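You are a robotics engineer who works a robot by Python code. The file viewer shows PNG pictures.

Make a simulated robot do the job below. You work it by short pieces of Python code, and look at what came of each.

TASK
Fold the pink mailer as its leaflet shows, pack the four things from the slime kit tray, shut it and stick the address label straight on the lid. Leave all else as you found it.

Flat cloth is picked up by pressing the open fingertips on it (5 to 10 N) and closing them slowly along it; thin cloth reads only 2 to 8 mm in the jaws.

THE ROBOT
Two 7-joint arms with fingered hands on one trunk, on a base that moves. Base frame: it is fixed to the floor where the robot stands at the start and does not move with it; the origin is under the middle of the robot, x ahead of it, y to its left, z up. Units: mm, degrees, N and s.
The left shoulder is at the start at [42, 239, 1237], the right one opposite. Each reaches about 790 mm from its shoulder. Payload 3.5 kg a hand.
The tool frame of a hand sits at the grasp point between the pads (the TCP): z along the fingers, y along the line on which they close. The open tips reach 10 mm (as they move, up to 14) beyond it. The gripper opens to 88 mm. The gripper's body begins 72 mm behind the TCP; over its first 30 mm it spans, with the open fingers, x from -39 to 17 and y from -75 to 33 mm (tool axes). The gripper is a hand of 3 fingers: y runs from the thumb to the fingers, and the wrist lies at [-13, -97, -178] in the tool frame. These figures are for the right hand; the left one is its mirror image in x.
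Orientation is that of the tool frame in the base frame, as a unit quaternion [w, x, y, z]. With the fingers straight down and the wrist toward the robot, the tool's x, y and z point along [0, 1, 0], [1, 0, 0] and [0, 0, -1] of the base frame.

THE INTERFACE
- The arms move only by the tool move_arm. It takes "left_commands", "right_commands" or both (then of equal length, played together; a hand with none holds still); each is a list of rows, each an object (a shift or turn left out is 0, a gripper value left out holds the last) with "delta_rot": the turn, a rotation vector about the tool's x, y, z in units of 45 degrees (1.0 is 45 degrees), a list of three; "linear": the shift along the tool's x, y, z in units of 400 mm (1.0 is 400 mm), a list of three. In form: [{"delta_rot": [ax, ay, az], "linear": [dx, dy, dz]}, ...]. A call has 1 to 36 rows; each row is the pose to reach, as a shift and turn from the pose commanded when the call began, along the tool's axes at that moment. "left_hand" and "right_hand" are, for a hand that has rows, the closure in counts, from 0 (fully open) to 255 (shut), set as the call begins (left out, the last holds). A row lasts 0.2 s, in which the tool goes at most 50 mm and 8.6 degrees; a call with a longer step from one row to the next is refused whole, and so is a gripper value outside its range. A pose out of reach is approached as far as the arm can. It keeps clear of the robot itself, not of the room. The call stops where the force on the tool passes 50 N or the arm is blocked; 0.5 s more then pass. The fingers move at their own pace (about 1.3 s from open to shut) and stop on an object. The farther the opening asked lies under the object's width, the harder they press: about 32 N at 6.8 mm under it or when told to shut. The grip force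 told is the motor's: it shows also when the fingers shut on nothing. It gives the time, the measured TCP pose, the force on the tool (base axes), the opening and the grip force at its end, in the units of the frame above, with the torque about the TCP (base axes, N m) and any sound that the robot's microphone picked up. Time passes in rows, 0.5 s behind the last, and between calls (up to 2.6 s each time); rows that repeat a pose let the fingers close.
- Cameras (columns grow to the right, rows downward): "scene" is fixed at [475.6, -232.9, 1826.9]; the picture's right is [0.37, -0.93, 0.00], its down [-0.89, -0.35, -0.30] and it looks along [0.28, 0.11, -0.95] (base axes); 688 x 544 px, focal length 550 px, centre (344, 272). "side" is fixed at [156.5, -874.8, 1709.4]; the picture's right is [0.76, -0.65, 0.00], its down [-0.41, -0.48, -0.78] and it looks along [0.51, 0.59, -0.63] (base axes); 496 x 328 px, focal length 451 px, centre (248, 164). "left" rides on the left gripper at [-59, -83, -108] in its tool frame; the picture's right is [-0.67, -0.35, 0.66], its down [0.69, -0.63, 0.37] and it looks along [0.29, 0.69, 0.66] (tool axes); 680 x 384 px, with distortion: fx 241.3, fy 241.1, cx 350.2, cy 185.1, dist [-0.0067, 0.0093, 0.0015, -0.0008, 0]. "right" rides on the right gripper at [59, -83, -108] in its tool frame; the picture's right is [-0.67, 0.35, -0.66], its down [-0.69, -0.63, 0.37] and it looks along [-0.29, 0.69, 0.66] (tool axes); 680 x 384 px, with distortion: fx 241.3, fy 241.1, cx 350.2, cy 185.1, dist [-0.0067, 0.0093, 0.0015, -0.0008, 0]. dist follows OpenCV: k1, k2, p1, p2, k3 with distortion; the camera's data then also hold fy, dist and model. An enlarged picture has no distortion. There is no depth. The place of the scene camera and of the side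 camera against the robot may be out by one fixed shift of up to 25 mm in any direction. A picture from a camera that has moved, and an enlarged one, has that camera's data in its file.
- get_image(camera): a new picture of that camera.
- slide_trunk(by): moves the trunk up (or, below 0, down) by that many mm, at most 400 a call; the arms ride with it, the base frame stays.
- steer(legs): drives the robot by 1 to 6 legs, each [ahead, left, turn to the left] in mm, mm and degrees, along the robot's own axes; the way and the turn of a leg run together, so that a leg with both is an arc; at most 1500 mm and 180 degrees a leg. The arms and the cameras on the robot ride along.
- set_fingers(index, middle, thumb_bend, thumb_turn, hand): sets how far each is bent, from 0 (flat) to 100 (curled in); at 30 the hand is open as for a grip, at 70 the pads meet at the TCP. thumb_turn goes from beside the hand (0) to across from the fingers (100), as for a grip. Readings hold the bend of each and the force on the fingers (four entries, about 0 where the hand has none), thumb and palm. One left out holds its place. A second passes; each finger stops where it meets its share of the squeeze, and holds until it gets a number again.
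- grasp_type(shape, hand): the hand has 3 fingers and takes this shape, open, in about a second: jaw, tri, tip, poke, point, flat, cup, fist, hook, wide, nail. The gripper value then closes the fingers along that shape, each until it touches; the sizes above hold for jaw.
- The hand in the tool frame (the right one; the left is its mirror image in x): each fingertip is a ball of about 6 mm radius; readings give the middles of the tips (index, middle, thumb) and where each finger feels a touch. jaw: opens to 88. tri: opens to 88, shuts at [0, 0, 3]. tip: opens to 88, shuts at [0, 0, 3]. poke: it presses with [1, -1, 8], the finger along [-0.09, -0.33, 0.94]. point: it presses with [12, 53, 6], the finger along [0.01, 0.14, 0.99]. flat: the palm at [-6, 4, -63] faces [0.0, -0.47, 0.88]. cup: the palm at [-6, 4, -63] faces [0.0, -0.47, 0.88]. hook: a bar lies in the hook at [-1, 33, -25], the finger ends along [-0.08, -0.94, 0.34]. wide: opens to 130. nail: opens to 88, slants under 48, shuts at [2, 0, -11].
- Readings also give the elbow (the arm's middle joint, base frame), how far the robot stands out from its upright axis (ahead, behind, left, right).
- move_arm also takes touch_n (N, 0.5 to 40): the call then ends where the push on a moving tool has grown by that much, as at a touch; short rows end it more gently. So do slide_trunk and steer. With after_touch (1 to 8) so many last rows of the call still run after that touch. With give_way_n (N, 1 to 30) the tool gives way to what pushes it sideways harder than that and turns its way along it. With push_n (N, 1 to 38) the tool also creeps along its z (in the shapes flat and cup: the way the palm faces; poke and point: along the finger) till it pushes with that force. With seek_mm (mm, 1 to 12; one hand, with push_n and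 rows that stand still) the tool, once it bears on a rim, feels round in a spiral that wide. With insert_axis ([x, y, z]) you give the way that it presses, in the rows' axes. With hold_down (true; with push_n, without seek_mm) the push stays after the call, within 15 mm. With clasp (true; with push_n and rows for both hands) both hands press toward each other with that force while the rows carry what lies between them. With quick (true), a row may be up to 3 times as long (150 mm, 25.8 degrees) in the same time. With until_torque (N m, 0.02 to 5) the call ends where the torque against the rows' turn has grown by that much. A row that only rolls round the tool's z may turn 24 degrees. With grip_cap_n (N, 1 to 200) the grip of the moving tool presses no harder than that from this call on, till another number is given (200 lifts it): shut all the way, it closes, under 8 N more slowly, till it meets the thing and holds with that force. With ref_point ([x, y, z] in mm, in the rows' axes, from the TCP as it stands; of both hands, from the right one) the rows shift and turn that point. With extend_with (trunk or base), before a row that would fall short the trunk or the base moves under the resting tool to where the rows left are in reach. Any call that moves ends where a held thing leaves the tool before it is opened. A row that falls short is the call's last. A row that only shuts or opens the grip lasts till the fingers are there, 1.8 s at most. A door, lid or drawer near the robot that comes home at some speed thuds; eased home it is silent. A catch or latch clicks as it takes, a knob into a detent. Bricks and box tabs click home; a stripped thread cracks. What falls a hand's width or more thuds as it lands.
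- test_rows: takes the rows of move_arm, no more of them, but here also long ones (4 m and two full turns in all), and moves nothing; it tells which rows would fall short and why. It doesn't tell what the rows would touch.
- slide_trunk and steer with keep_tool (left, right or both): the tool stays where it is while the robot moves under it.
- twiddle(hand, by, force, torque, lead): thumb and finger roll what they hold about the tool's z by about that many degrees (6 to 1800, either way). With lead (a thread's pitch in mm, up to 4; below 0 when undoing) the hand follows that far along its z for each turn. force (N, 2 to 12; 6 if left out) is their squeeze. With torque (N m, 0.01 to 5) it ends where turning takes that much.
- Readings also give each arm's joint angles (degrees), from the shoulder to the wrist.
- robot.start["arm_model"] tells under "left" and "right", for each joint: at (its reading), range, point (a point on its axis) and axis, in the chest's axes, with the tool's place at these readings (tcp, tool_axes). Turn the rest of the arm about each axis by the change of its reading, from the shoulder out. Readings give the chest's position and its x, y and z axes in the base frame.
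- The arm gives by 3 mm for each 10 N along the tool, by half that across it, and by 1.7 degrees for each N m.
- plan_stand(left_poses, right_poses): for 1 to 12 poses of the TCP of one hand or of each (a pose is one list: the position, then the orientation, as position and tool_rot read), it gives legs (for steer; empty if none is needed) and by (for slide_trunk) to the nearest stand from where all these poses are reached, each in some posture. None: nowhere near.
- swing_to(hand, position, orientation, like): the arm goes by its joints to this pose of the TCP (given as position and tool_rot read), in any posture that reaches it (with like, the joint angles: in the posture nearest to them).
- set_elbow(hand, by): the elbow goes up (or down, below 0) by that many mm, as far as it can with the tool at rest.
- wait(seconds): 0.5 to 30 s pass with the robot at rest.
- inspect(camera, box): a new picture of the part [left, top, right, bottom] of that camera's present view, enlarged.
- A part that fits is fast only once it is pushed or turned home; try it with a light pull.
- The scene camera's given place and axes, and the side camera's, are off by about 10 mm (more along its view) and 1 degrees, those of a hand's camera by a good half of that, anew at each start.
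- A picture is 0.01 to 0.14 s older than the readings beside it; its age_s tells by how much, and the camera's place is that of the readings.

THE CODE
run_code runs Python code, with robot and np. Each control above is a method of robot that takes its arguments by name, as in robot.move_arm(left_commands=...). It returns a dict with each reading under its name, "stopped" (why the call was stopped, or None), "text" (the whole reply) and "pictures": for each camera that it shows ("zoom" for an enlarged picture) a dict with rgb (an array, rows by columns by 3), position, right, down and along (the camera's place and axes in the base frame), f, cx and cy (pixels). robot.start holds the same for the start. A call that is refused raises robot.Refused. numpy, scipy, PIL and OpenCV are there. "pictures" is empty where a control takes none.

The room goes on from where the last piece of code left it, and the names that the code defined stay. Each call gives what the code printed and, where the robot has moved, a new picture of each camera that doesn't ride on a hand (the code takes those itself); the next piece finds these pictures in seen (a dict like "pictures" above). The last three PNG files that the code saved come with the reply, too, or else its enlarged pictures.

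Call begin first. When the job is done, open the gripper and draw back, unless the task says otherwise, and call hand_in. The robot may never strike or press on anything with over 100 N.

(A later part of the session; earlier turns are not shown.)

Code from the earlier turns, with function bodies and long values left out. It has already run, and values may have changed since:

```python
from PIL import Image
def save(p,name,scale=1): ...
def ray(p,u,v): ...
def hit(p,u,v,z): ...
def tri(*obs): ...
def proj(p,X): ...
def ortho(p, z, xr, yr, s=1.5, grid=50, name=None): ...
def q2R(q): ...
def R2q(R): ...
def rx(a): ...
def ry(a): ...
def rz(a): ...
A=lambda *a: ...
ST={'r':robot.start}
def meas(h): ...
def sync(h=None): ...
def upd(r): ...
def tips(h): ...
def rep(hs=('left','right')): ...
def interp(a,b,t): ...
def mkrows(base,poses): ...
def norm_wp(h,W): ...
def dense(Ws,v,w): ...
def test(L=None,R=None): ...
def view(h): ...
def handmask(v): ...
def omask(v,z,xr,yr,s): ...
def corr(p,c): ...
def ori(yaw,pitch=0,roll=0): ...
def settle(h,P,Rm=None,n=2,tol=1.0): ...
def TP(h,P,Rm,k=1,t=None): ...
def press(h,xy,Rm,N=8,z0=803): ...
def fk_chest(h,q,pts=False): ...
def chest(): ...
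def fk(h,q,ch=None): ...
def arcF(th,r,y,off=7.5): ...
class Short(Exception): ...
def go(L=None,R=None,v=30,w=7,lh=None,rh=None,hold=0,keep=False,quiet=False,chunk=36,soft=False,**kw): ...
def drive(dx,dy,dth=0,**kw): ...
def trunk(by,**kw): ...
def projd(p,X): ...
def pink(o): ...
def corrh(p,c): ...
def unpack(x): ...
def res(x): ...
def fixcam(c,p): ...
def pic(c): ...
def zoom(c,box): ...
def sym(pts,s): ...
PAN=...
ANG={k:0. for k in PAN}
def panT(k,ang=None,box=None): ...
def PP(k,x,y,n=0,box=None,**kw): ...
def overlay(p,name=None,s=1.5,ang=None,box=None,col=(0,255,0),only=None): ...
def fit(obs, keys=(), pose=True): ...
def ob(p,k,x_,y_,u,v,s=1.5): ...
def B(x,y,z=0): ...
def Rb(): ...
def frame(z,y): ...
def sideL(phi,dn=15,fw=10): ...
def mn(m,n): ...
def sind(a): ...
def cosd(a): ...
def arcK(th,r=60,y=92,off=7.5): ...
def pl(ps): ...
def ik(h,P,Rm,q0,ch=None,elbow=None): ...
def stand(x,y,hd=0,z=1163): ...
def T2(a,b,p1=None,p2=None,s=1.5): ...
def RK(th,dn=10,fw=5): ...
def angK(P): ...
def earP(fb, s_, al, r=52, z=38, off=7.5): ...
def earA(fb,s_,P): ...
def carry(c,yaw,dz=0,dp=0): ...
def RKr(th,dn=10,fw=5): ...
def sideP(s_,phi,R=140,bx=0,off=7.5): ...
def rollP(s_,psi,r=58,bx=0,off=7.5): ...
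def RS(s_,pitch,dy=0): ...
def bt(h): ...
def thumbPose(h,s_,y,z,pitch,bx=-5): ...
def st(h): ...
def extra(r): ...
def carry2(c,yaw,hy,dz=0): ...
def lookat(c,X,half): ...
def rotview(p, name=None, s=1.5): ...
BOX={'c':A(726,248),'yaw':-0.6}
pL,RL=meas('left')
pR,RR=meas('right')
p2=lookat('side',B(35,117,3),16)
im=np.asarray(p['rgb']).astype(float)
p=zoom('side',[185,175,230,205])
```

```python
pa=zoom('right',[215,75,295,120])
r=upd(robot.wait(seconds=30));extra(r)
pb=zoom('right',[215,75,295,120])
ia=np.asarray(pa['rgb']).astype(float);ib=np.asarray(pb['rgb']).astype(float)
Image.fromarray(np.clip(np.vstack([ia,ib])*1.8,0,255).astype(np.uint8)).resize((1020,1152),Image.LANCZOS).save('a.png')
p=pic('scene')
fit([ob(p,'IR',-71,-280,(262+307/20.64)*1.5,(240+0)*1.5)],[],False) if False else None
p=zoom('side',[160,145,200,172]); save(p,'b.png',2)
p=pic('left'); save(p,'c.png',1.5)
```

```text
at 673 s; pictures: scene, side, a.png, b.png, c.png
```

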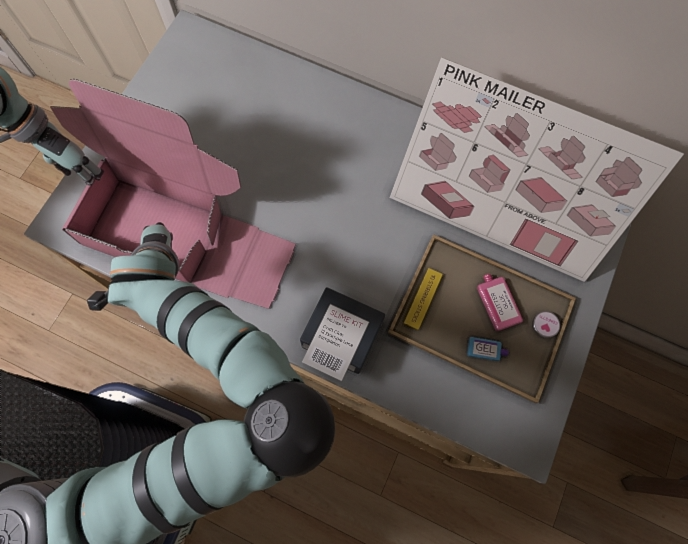

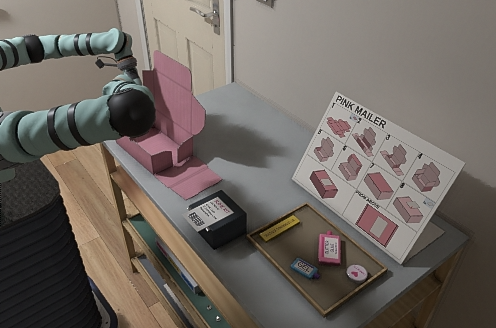

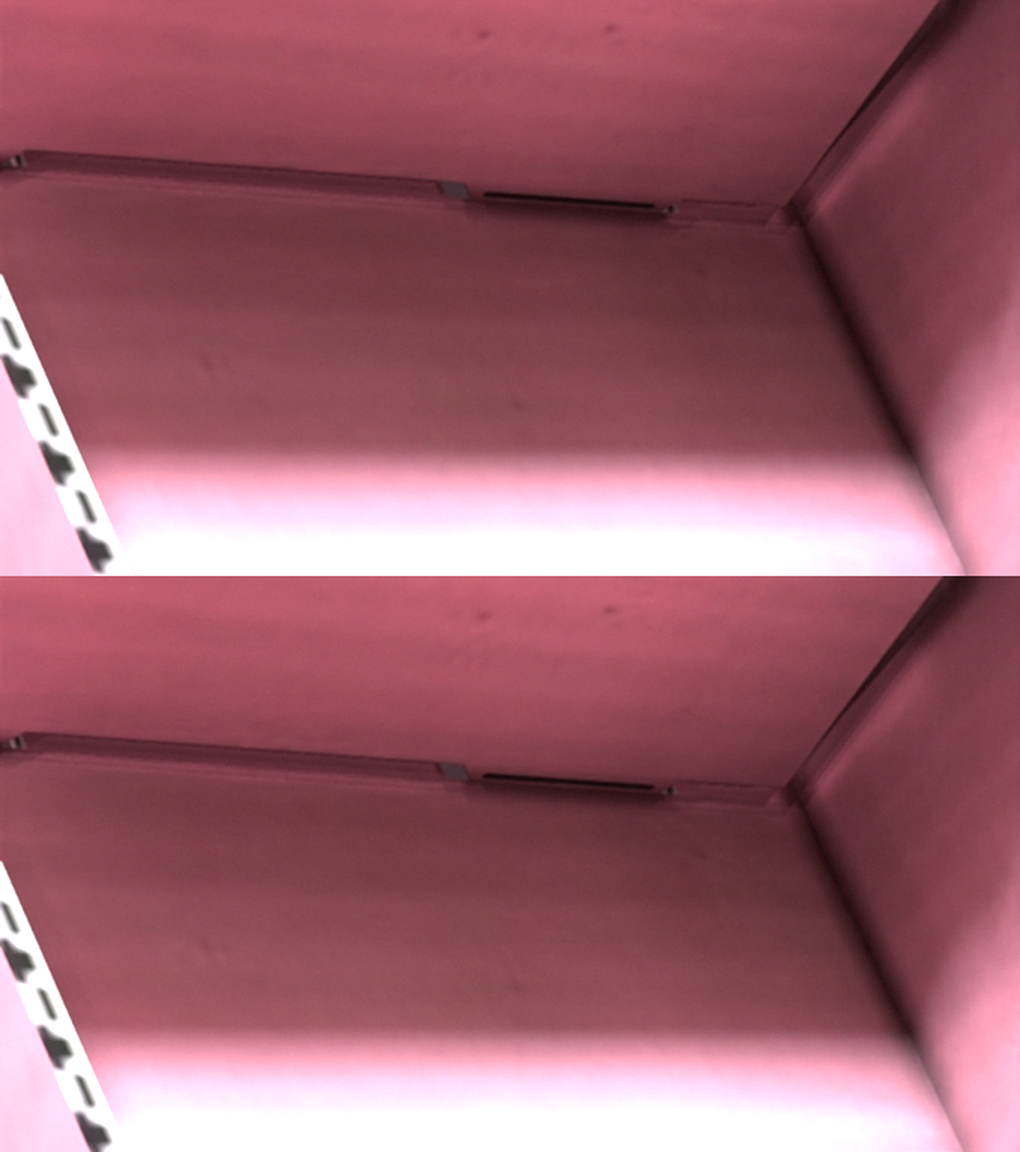

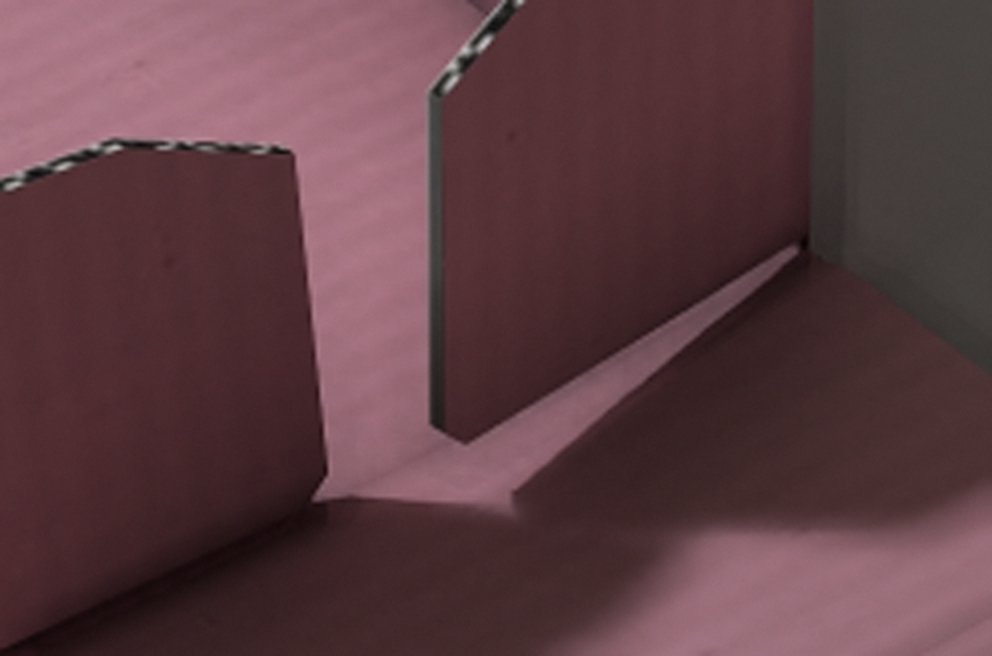

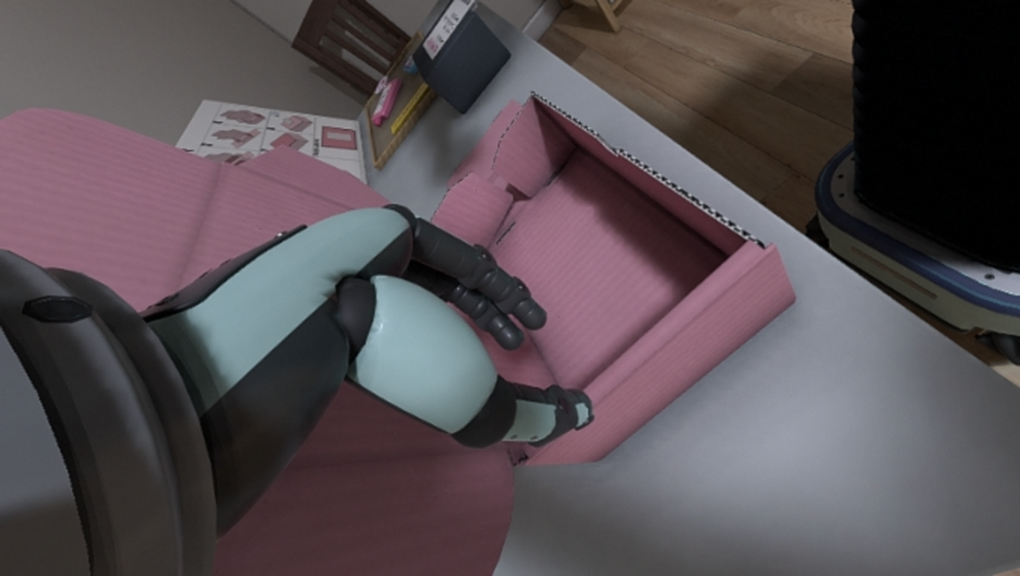

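```python
p=zoom('left',[310,105,400,165]); save(p,'a.png',1.5)
p=zoom('left',[470,140,550,200]); save(p,'b.png',1.5)
```

```text
at 673 s; pictures: a.png, b.png
```

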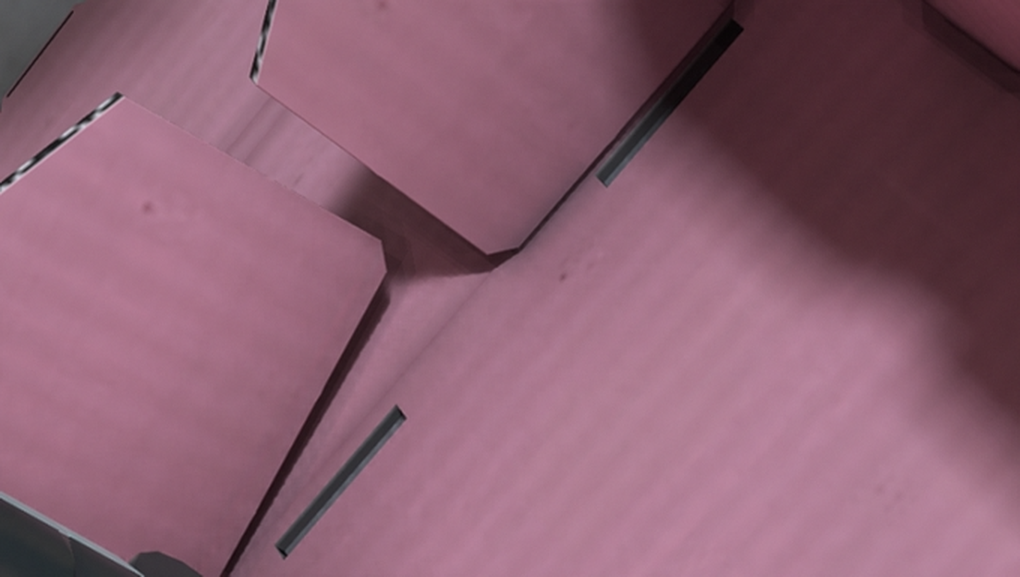

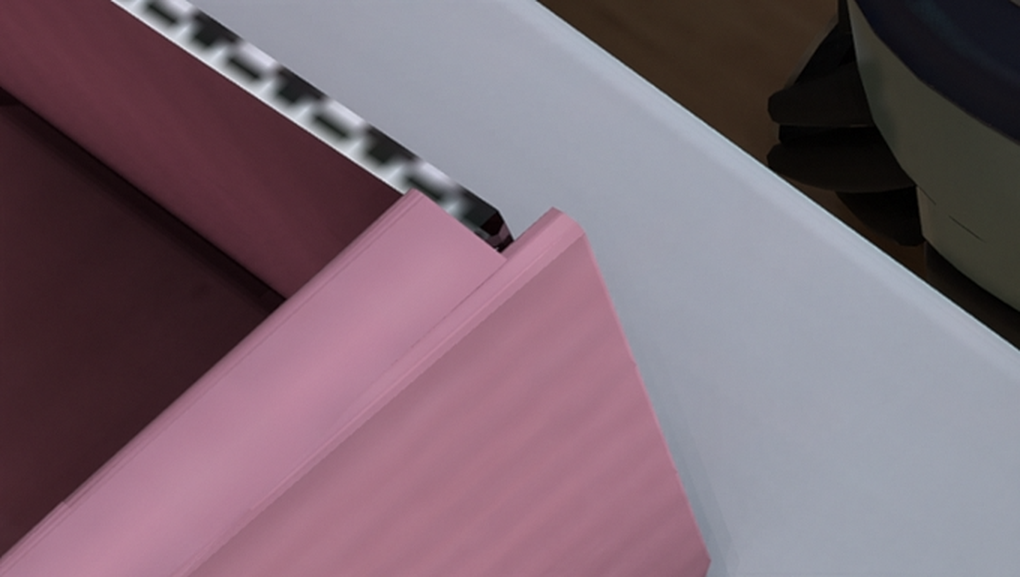

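```python
LOG=[]
_known=('left_','right_','time','trunk travel','robot x','stands','chest','left joints allow','right joints allow','stopped in')
def upd(r):
    ST['r']=r; LOG.append(r['text'])
    for l in r['text'].split('\n'):
        if any(w in l.lower() for w in ('sound','click','heard','thud','micro')): print('!!!',r.get('time'),l)
    return r
print([k for k in ST['r'].keys()])
go(L=(A(680,400,960),ori(-50)),R=(A(760,0,930),ori(30)),v=30)
p=pic('scene'); overlay(p,'a.png'); ps=p
p=pic('side'); overlay(p,'b.png',s=2)
```

```text
['stopped', 'text', 'time', 'left_position', 'left_tool_rot', 'left_contact_force', 'left_mean force', 'left_torque', 'left_gripper_width', 'left_gripper_force', 'left_shape', 'left_bend', 'left_finger forces', 'left_fingertips', 'left_joint angles', 'left_elbow', 'right_position', 'right_tool_rot', 'right_contact_force', 'right_mean force', 'right_torque', 'right_gripper_width', 'right_gripper_force', 'right_shape', 'right_bend', 'right_finger forces', 'right_fingertips', 'right_joint angles', 'right_elbow', 'trunk travel left (down, up)', 'robot x, y, heading', 'stands out', 'chest position', 'chest axes', 'pictures']
left p [680.  399.1 960.2] err [ 0.  -0.9  0.2] rerr 0.3 F [ 0.3 -0.4 -0.5] w 28.9 ff [0.0, 0.0, 0.0, 0.1, 0.0, 0.0]
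right p [759.2  -0.9 929. ] err [-0.8 -0.9 -1. ] rerr 0.2 F [ 0.8 -0.4 -0.2] w 0.0 ff [0.0, 0.0, 0.0, 0.1, 0.1, 0.0]
at 675 s; pictures: scene, side, a.png, b.png
```

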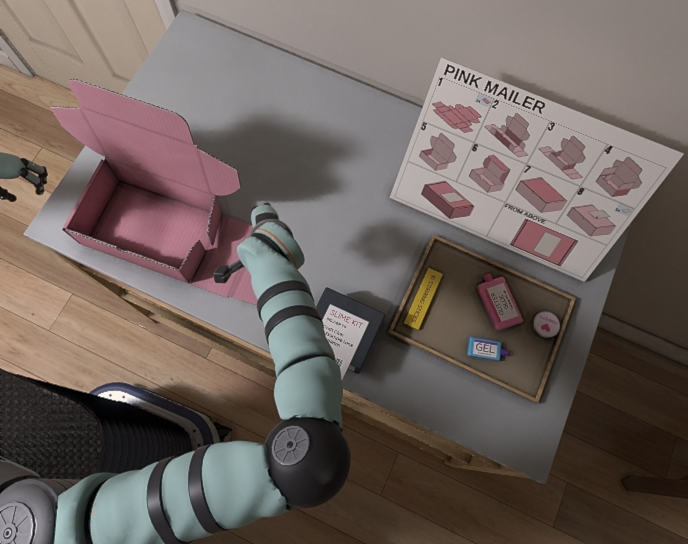

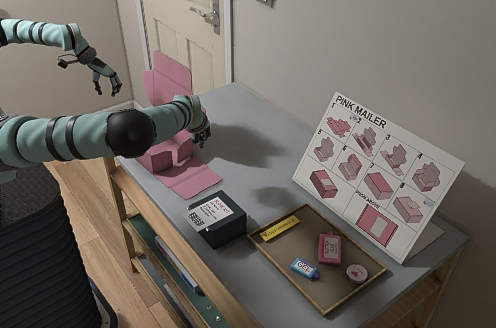

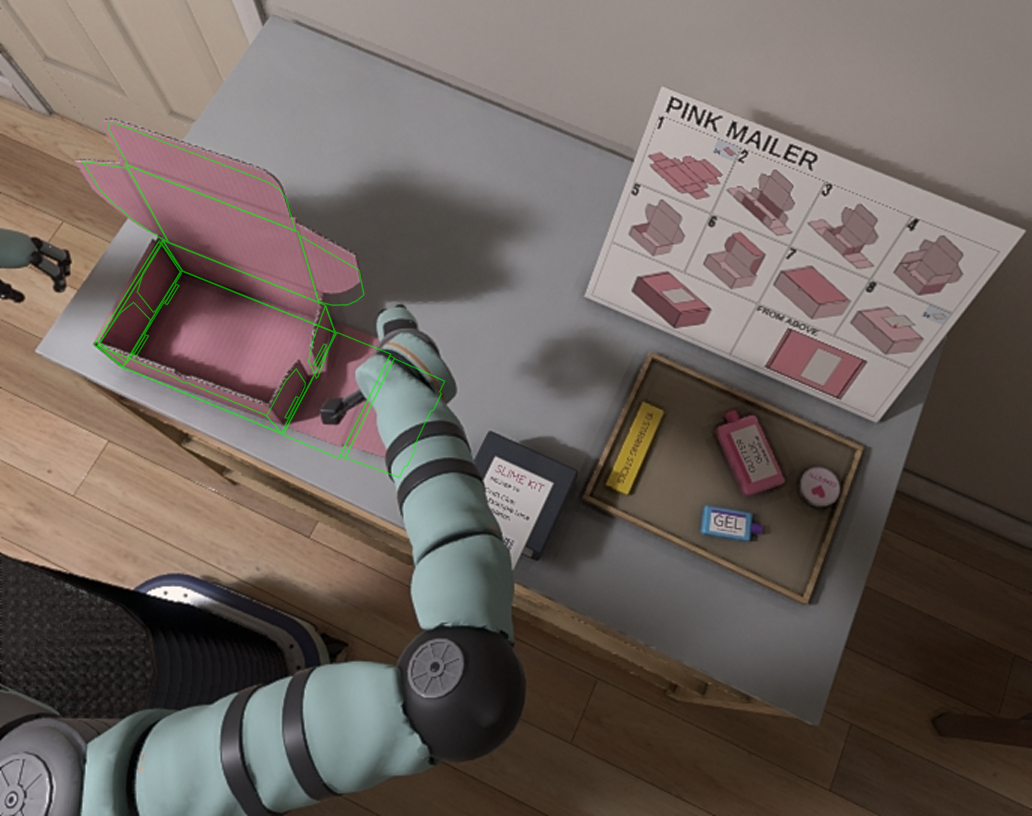

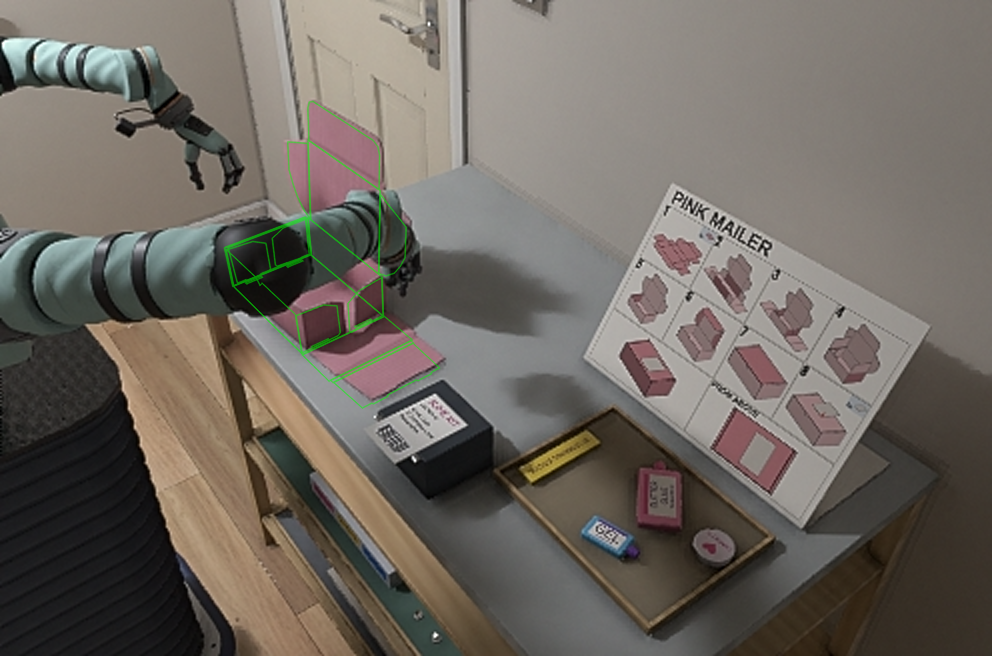

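```python
print(PAN['F'],PAN['K'],PAN['lid'],PAN['tuck'],PAN['WR'],PAN['KR'],PAN['FR'],sep='\n')
ANG['SL']=90;ANG['IL']=90
fit([ob(ps,'IR',-71,-280,406,462),ob(ps,'IR',71,-280,445,367),ob(ps,'OL',-78,198,97,344)],[],True)
overlay(ps,'a.png')
tP=A(2.2,-0.5,2.3)
Rr=ori(BOX['yaw']+30)
go(R=TP('right',B(92,-245,60),Rr,t=tP),v=25,quiet=True)
P,_=TP('right',B(92,-245,20),Rr,t=tP); go(R=(P,Rr),v=15,quiet=True); settle('right',P,Rr)
go(R=TP('right',B(92,-245,0),Rr,t=tP),v=3,touch_n=2,quiet=True); print(bt('right')[0],ST['r']['right_contact_force'])
p=pic('right'); overlay(p,'b.png')
```

```text
('base', (-77, 0), (0, 1), [(-77, -116), (-155, -116), (-155, -10), (-145, 0), (-155, 10), (-155, 116), (-77, 116)])
('base', (77, 0), (0, -1), [(77, -116), (155.5, -116), (155.5, 116), (77, 116)])
('K', (155.5, 0), (0, -1), [(155.5, -107), (305.5, -107), (305.5, 107), (155.5, 107)])
('lid', (305.5, 0), (0, -1), [(305.5, -104), (362, -104), (374, -99), (379, -87), (379, 87), (374, 99), (362, 104), (305.5, 104)])
('lid', (0, -107), (-1, 0), [(157, -107), (163, -127), (180, -150), (200, -165), (222, -177), (275, -177), (299, -107)])
('K', (0, -116), (-1, 0), [(79, -116), (79, -184), (83, -188), (138, -188), (151, -165), (154, -116)])
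('F', (0, -116), (-1, 0), [(-79, -116), (-79, -184), (-83, -188), (-137, -188), (-150, -165), (-153, -116)])
box [740.2 256.4] yaw 1.6 {} res [ 0.2  1.5  1.8 -1.3 -1.7 -0.5]
[  92.1 -243.7    9.8] [-1.2, 0.9, 0.2]
at 680 s; pictures: scene, side, a.png, b.png
```

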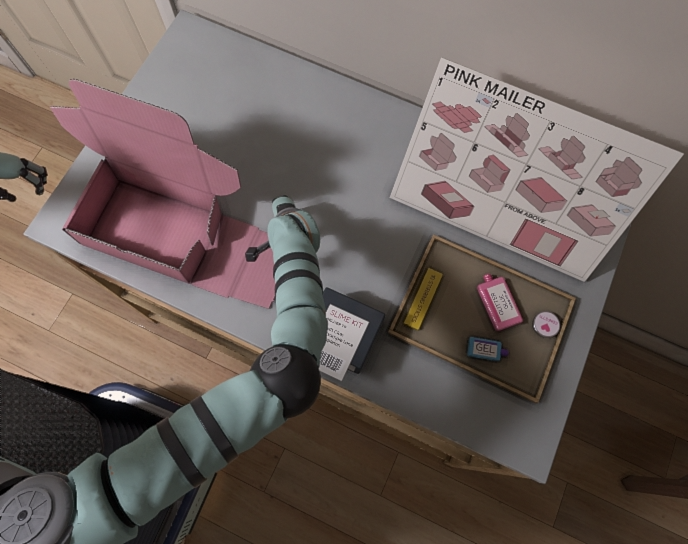

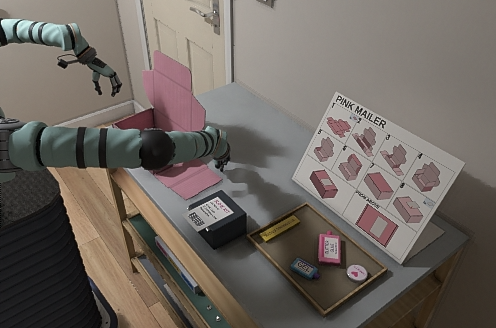

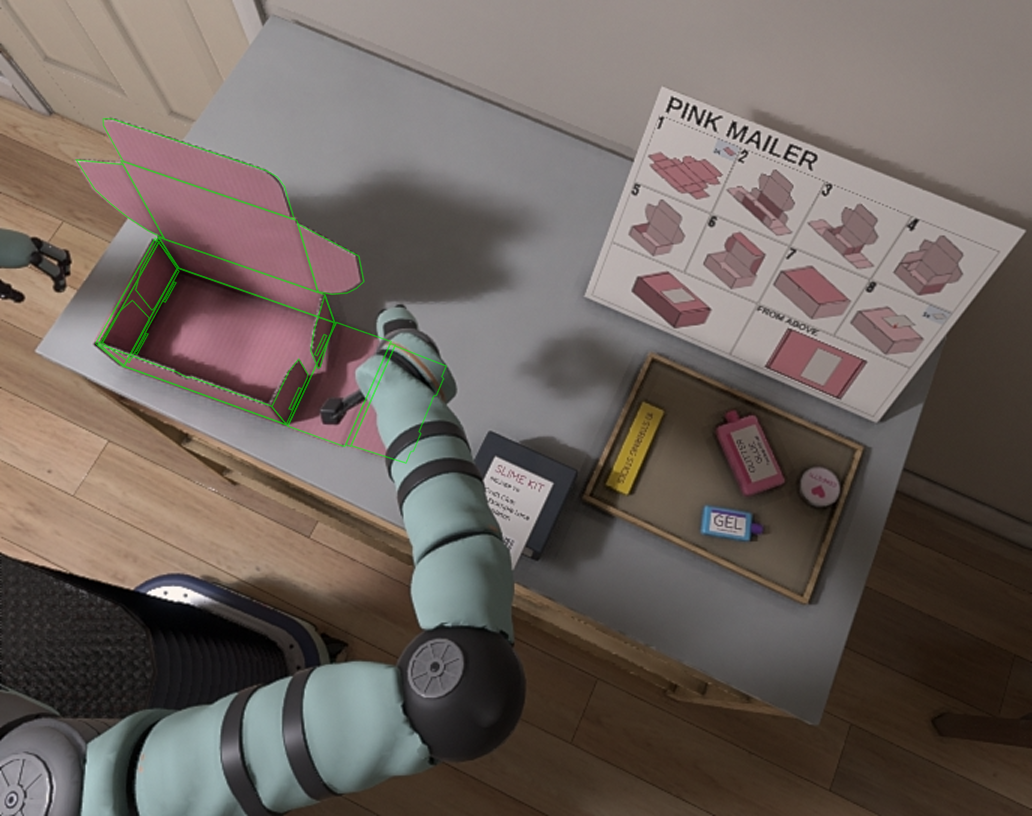

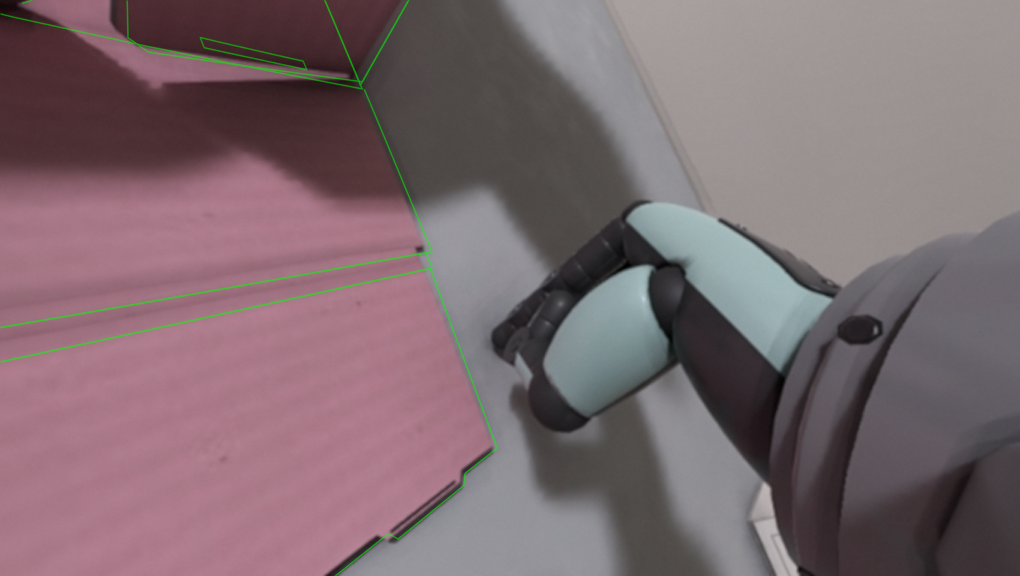

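```python
r=go(R=TP('right',B(92,-245,2),Rr,t=tP),v=2,touch_n=3,quiet=True); print(bt('right')[0],ST['r']['right_contact_force'],r['right_finger forces'],r['stopped'])
z0=bt('right')[0][2]
piv=B(15,55,0)
def arcP(a,z,bx=79,by=-245): 
    return piv+rz(a)@(B(bx,by,0)-piv)+A(0,0,z)
zz=z0+1.2
W=[TP('right',arcP(0,zz,92),Rr,t=tP)]+[TP('right',arcP(a,zz),Rr,t=tP) for a in (0,-4,-8,-12,-16)]
r=go(R=W,v=7,touch_n=5); print(bt('right')[0])
p=pic('right'); save(p,'b.png',1.5)
ps=pic('scene'); save(ps,'a.png',1.5)
```

```text
[  93.5 -243.7    8. ] [-1.0, -0.7, 1.5] [1.1, 0.1, 0.0, 0.0, 0.0, 0.1] stopped in row 3 (right hand): the force on the tool changed by as much as was asked; the commanded pose now lies on the row's line, as far along as the tool got
right p [742.2   3.8 792.2] err [-0.3  0.1  1.7] rerr 0.2 F [ 1.4  1.  -0.4] w 0.0 ff [0.3, 0.0, 0.0, 0.0, 0.0, 0.0]
[  -7.3 -251.6   11.4]
at 686 s; pictures: scene, side, b.png, a.png
```

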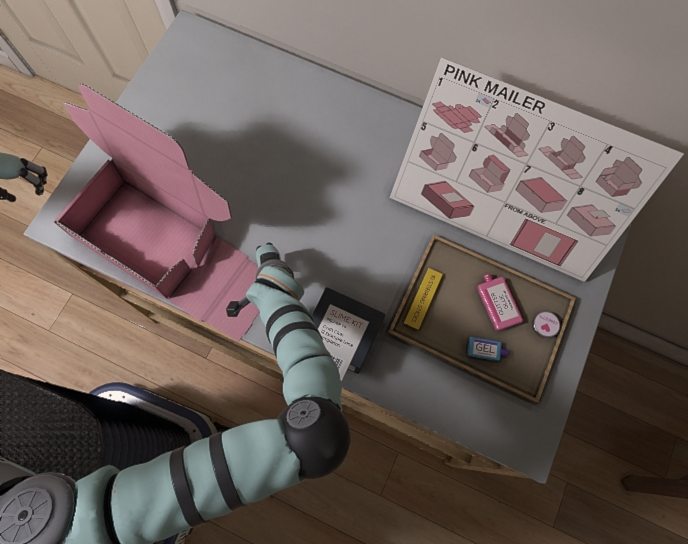

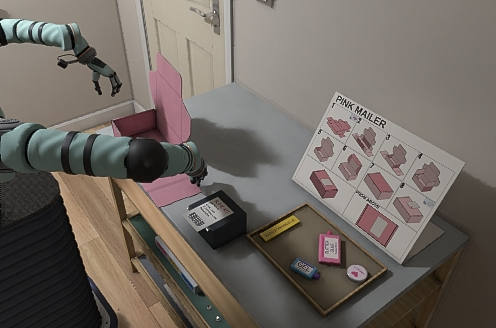

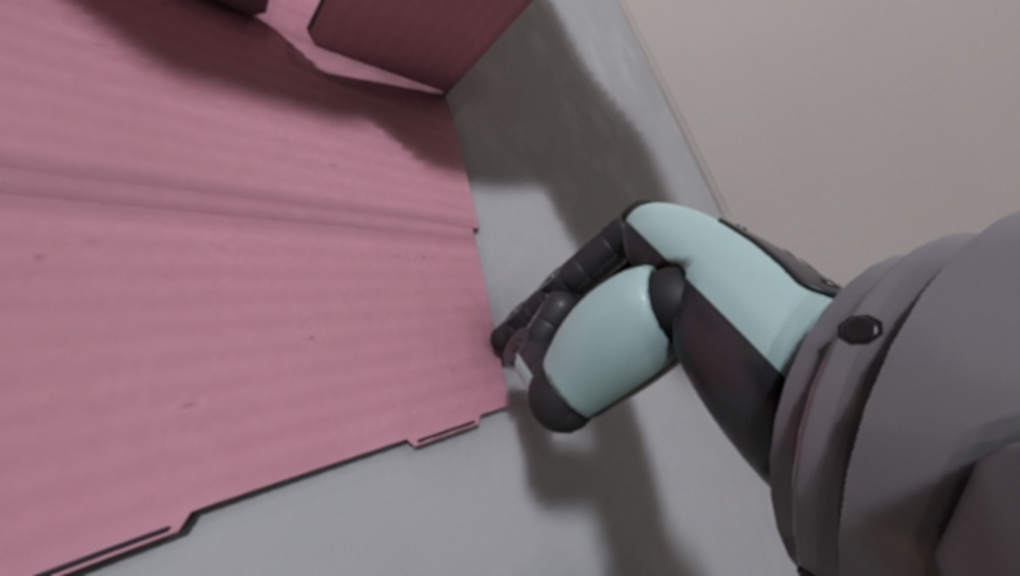

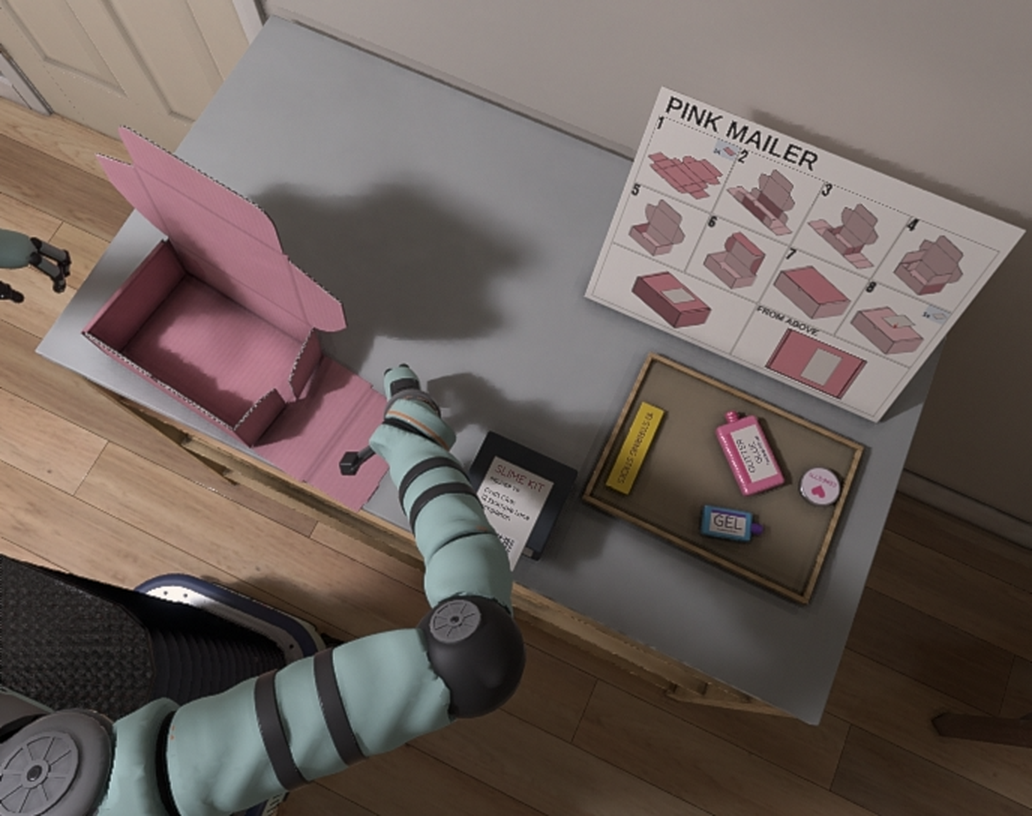

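```python
zz=9.3
W=[TP('right',arcP(a,zz),Rr,t=tP) for a in (-20,-24,-28,-32,-34)]
r=go(R=W,v=7,touch_n=5); print(bt('right')[0])
p0,_=meas('right')
go(R=[(p0+A(8,-6,3),Rr),(p0+A(10,-30,110),Rr)],v=20,quiet=True)
pr=pic('right'); save(pr,'b.png',1.5)
ps=pic('scene'); save(ps,'a.png',1.5)
```

```text
STOPPED: stopped in row 5 (right hand): the force on the tool changed by as much as was asked; the commanded pose now lies on the row's line, as far along as the tool got
right p [721.6   4.7 789.8] err [ 73.2 -17.9  -0.8] rerr 0.2 F [-1.  -0.1  3.6] w 0.0 ff [3.2, 0.0, 0.0, 0.0, 0.0, 0.1]
[ -25.2 -249.4    7.5]
at 690 s; pictures: scene, side, b.png, a.png
```

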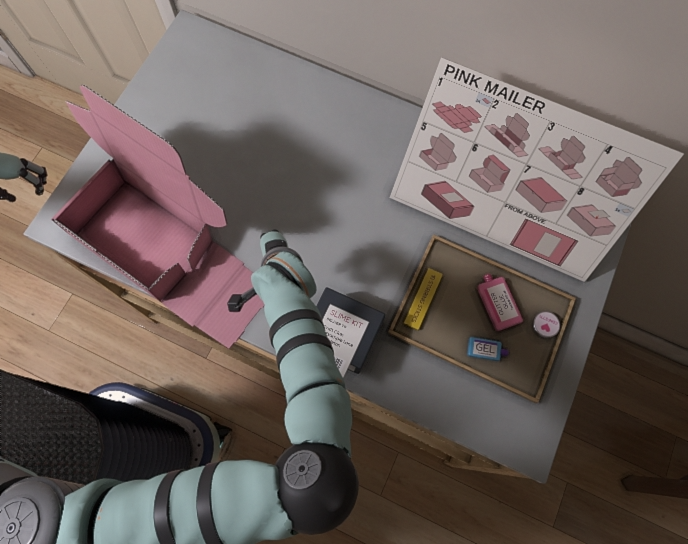

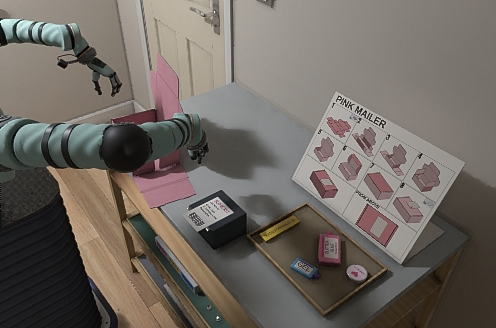

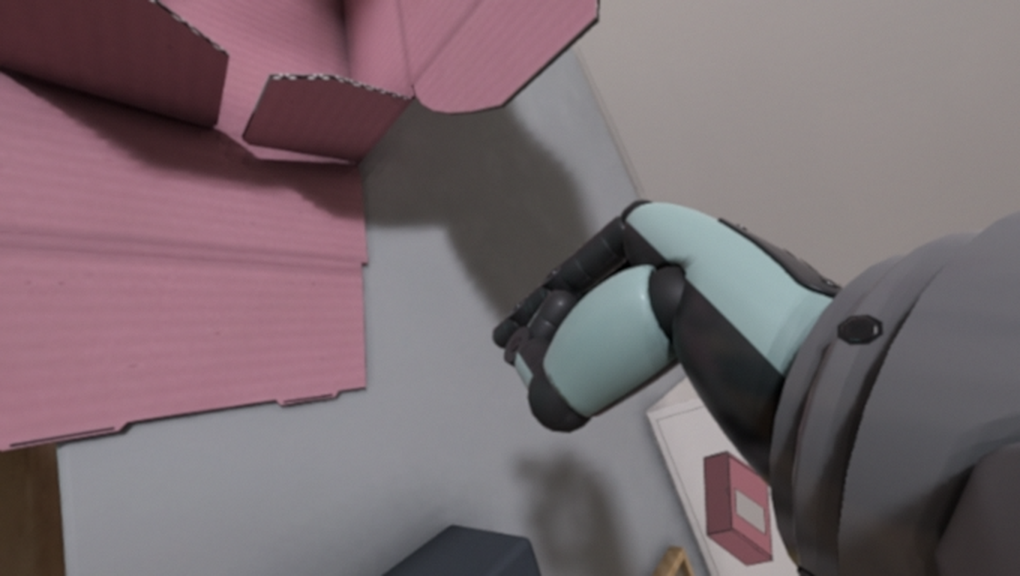

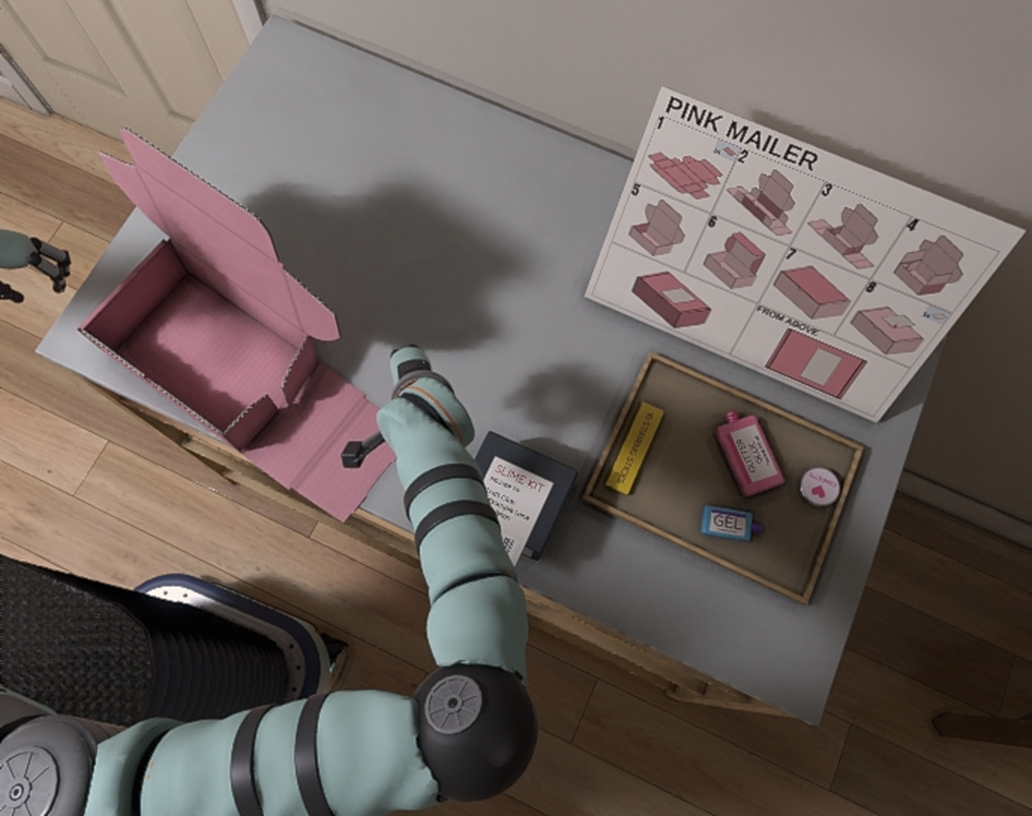

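```python
BOX['yaw']=-19;BOX['c']=A(720,260)
fit([ob(ps,'IR',-71,-280,344,522),ob(pr,'IR',71,-280,366,387),ob(ps,'OL',-78,198,79,329),ob(pr,'OR',78,-198,367,264)],[],True)
Rr=ori(BOX['yaw']+45)
piv=B(15,55,0)
P,_=TP('right',B(92,-250,22),Rr,t=tP); go(R=[(P+A(0,0,40),Rr),(P,Rr)],v=20,quiet=True); settle('right',P,Rr)
zz=10.5
W=[TP('right',arcP(0,zz,92,-250),Rr,t=tP)]+[TP('right',arcP(a,zz,77,-250),Rr,t=tP) for a in (0,-4,-8,-12,-14)]
r=go(R=W,v=7,touch_n=8); print(bt('right')[0])
p0,_=meas('right')
go(R=[(p0+A(6,-6,3),Rr),(p0+A(-10,-30,110),Rr)],v=20,quiet=True)
pr=pic('right'); save(pr,'b.png',1.5)
ps=pic('scene'); save(ps,'a.png',1.5)
```

```text
box [715.  269.1] yaw -14.3 {} res [ 0.2  1.6  0.3  0.4 -1.7 -0.8  1.4  0.2]
right p [653.3  19.8 791.8] err [-1.6  0.7  0. ] rerr 0.3 F [ 0.1 -0.6  2.2] w 0.0 ff [1.8, 0.0, 0.0, 0.0, 0.0, 0.1]
[   1.3 -255.2    9.5]
at 699 s; pictures: scene, side, b.png, a.png
```

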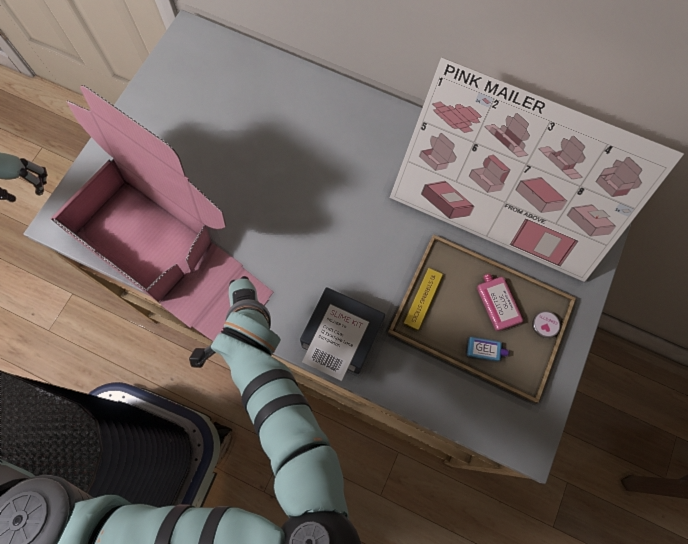

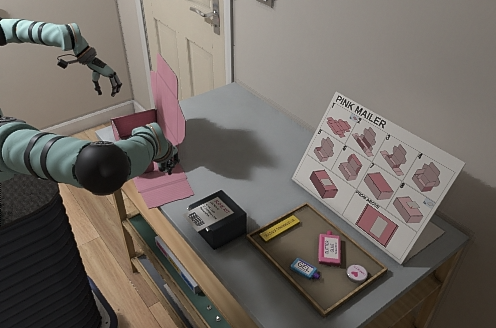

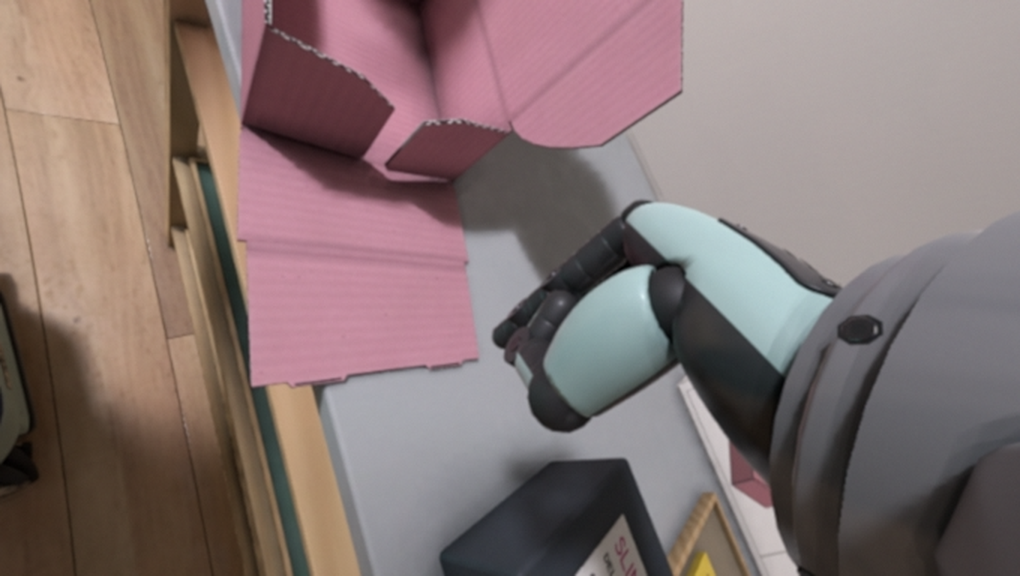

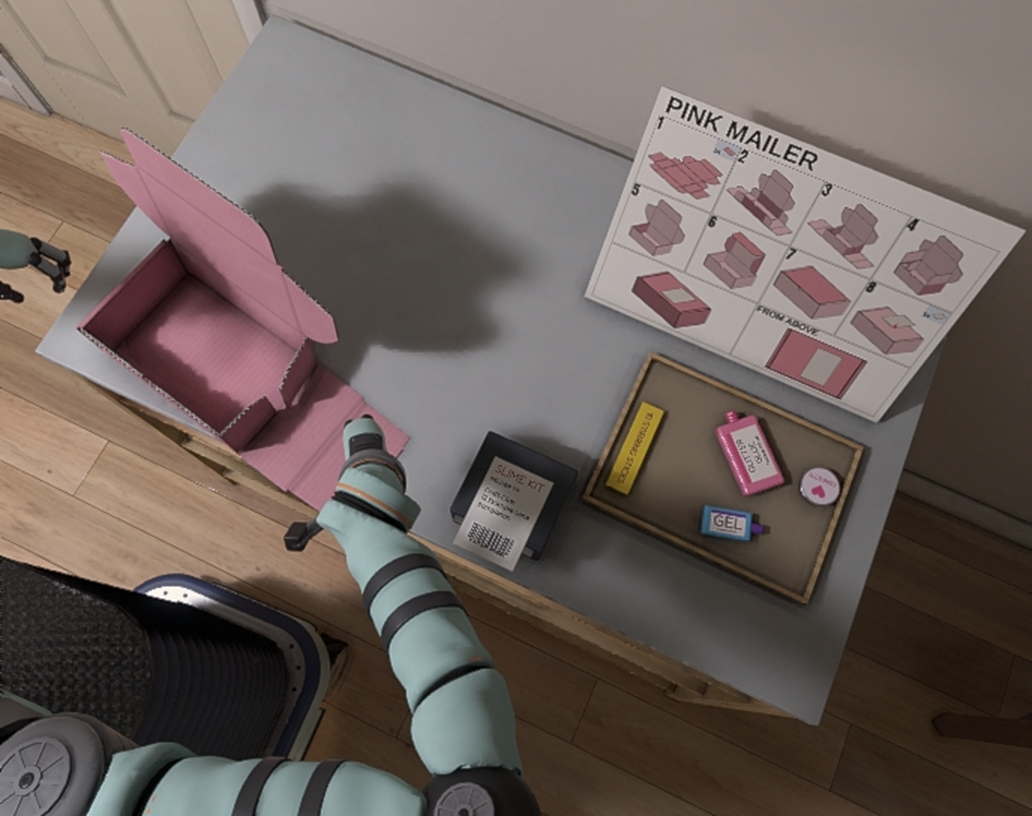

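```python
fit([ob(pr,'IR',-71,-280,252,386),ob(pr,'IR',71,-280,479,359),ob(ps,'OL',-78,198,79,328),ob(ps,'IR',71,-280,411,439)],[],True)
piv=B(15,55,0)
P,_=TP('right',B(92,-250,22),Rr,t=tP); go(R=[(P+A(0,0,40),Rr),(P,Rr)],v=20,quiet=True); settle('right',P,Rr)
zz=8.2
go(R=TP('right',arcP(0,zz,90,-250),Rr,t=tP),v=5,quiet=True,hold=1); print(bt('right')[0],ST['r']['right_finger forces'])
for a in (-4,-9,-14):
    r=go(R=TP('right',arcP(a,zz,77,-250),Rr,t=tP),v=6,touch_n=10,keep=True,quiet=True); print(bt('right')[0],r['right_contact_force'],r['right_finger forces'][0],r['stopped'])
p0,_=meas('right')
go(R=[(p0+A(6,-6,3),Rr),(p0+A(10,-30,110),Rr)],v=20,quiet=True)
pr=pic('right'); save(pr,'b.png',1.5)
ps=pic('scene'); save(ps,'a.png',1.5)
```

```text
box [714.8 271. ] yaw -15.2 {} res [-0.2  2.3  0.6  1.7 -3.  -2.5 -0.1 -1.2]
[  91.3 -249.8    7.7] [0.0, 0.0, 0.1, 0.0, 0.0, 0.0]
[  56.3 -251.7    7.9] [1.1, 0.5, 0.6] 1.0 None
[  27.9 -255.7   10. ] [1.1, -0.2, 0.5] 0.6 None
[   3.  -254.3    7.3] [-0.3, -0.3, -0.1] 0.8 None
at 709 s; pictures: scene, side, b.png, a.png
```

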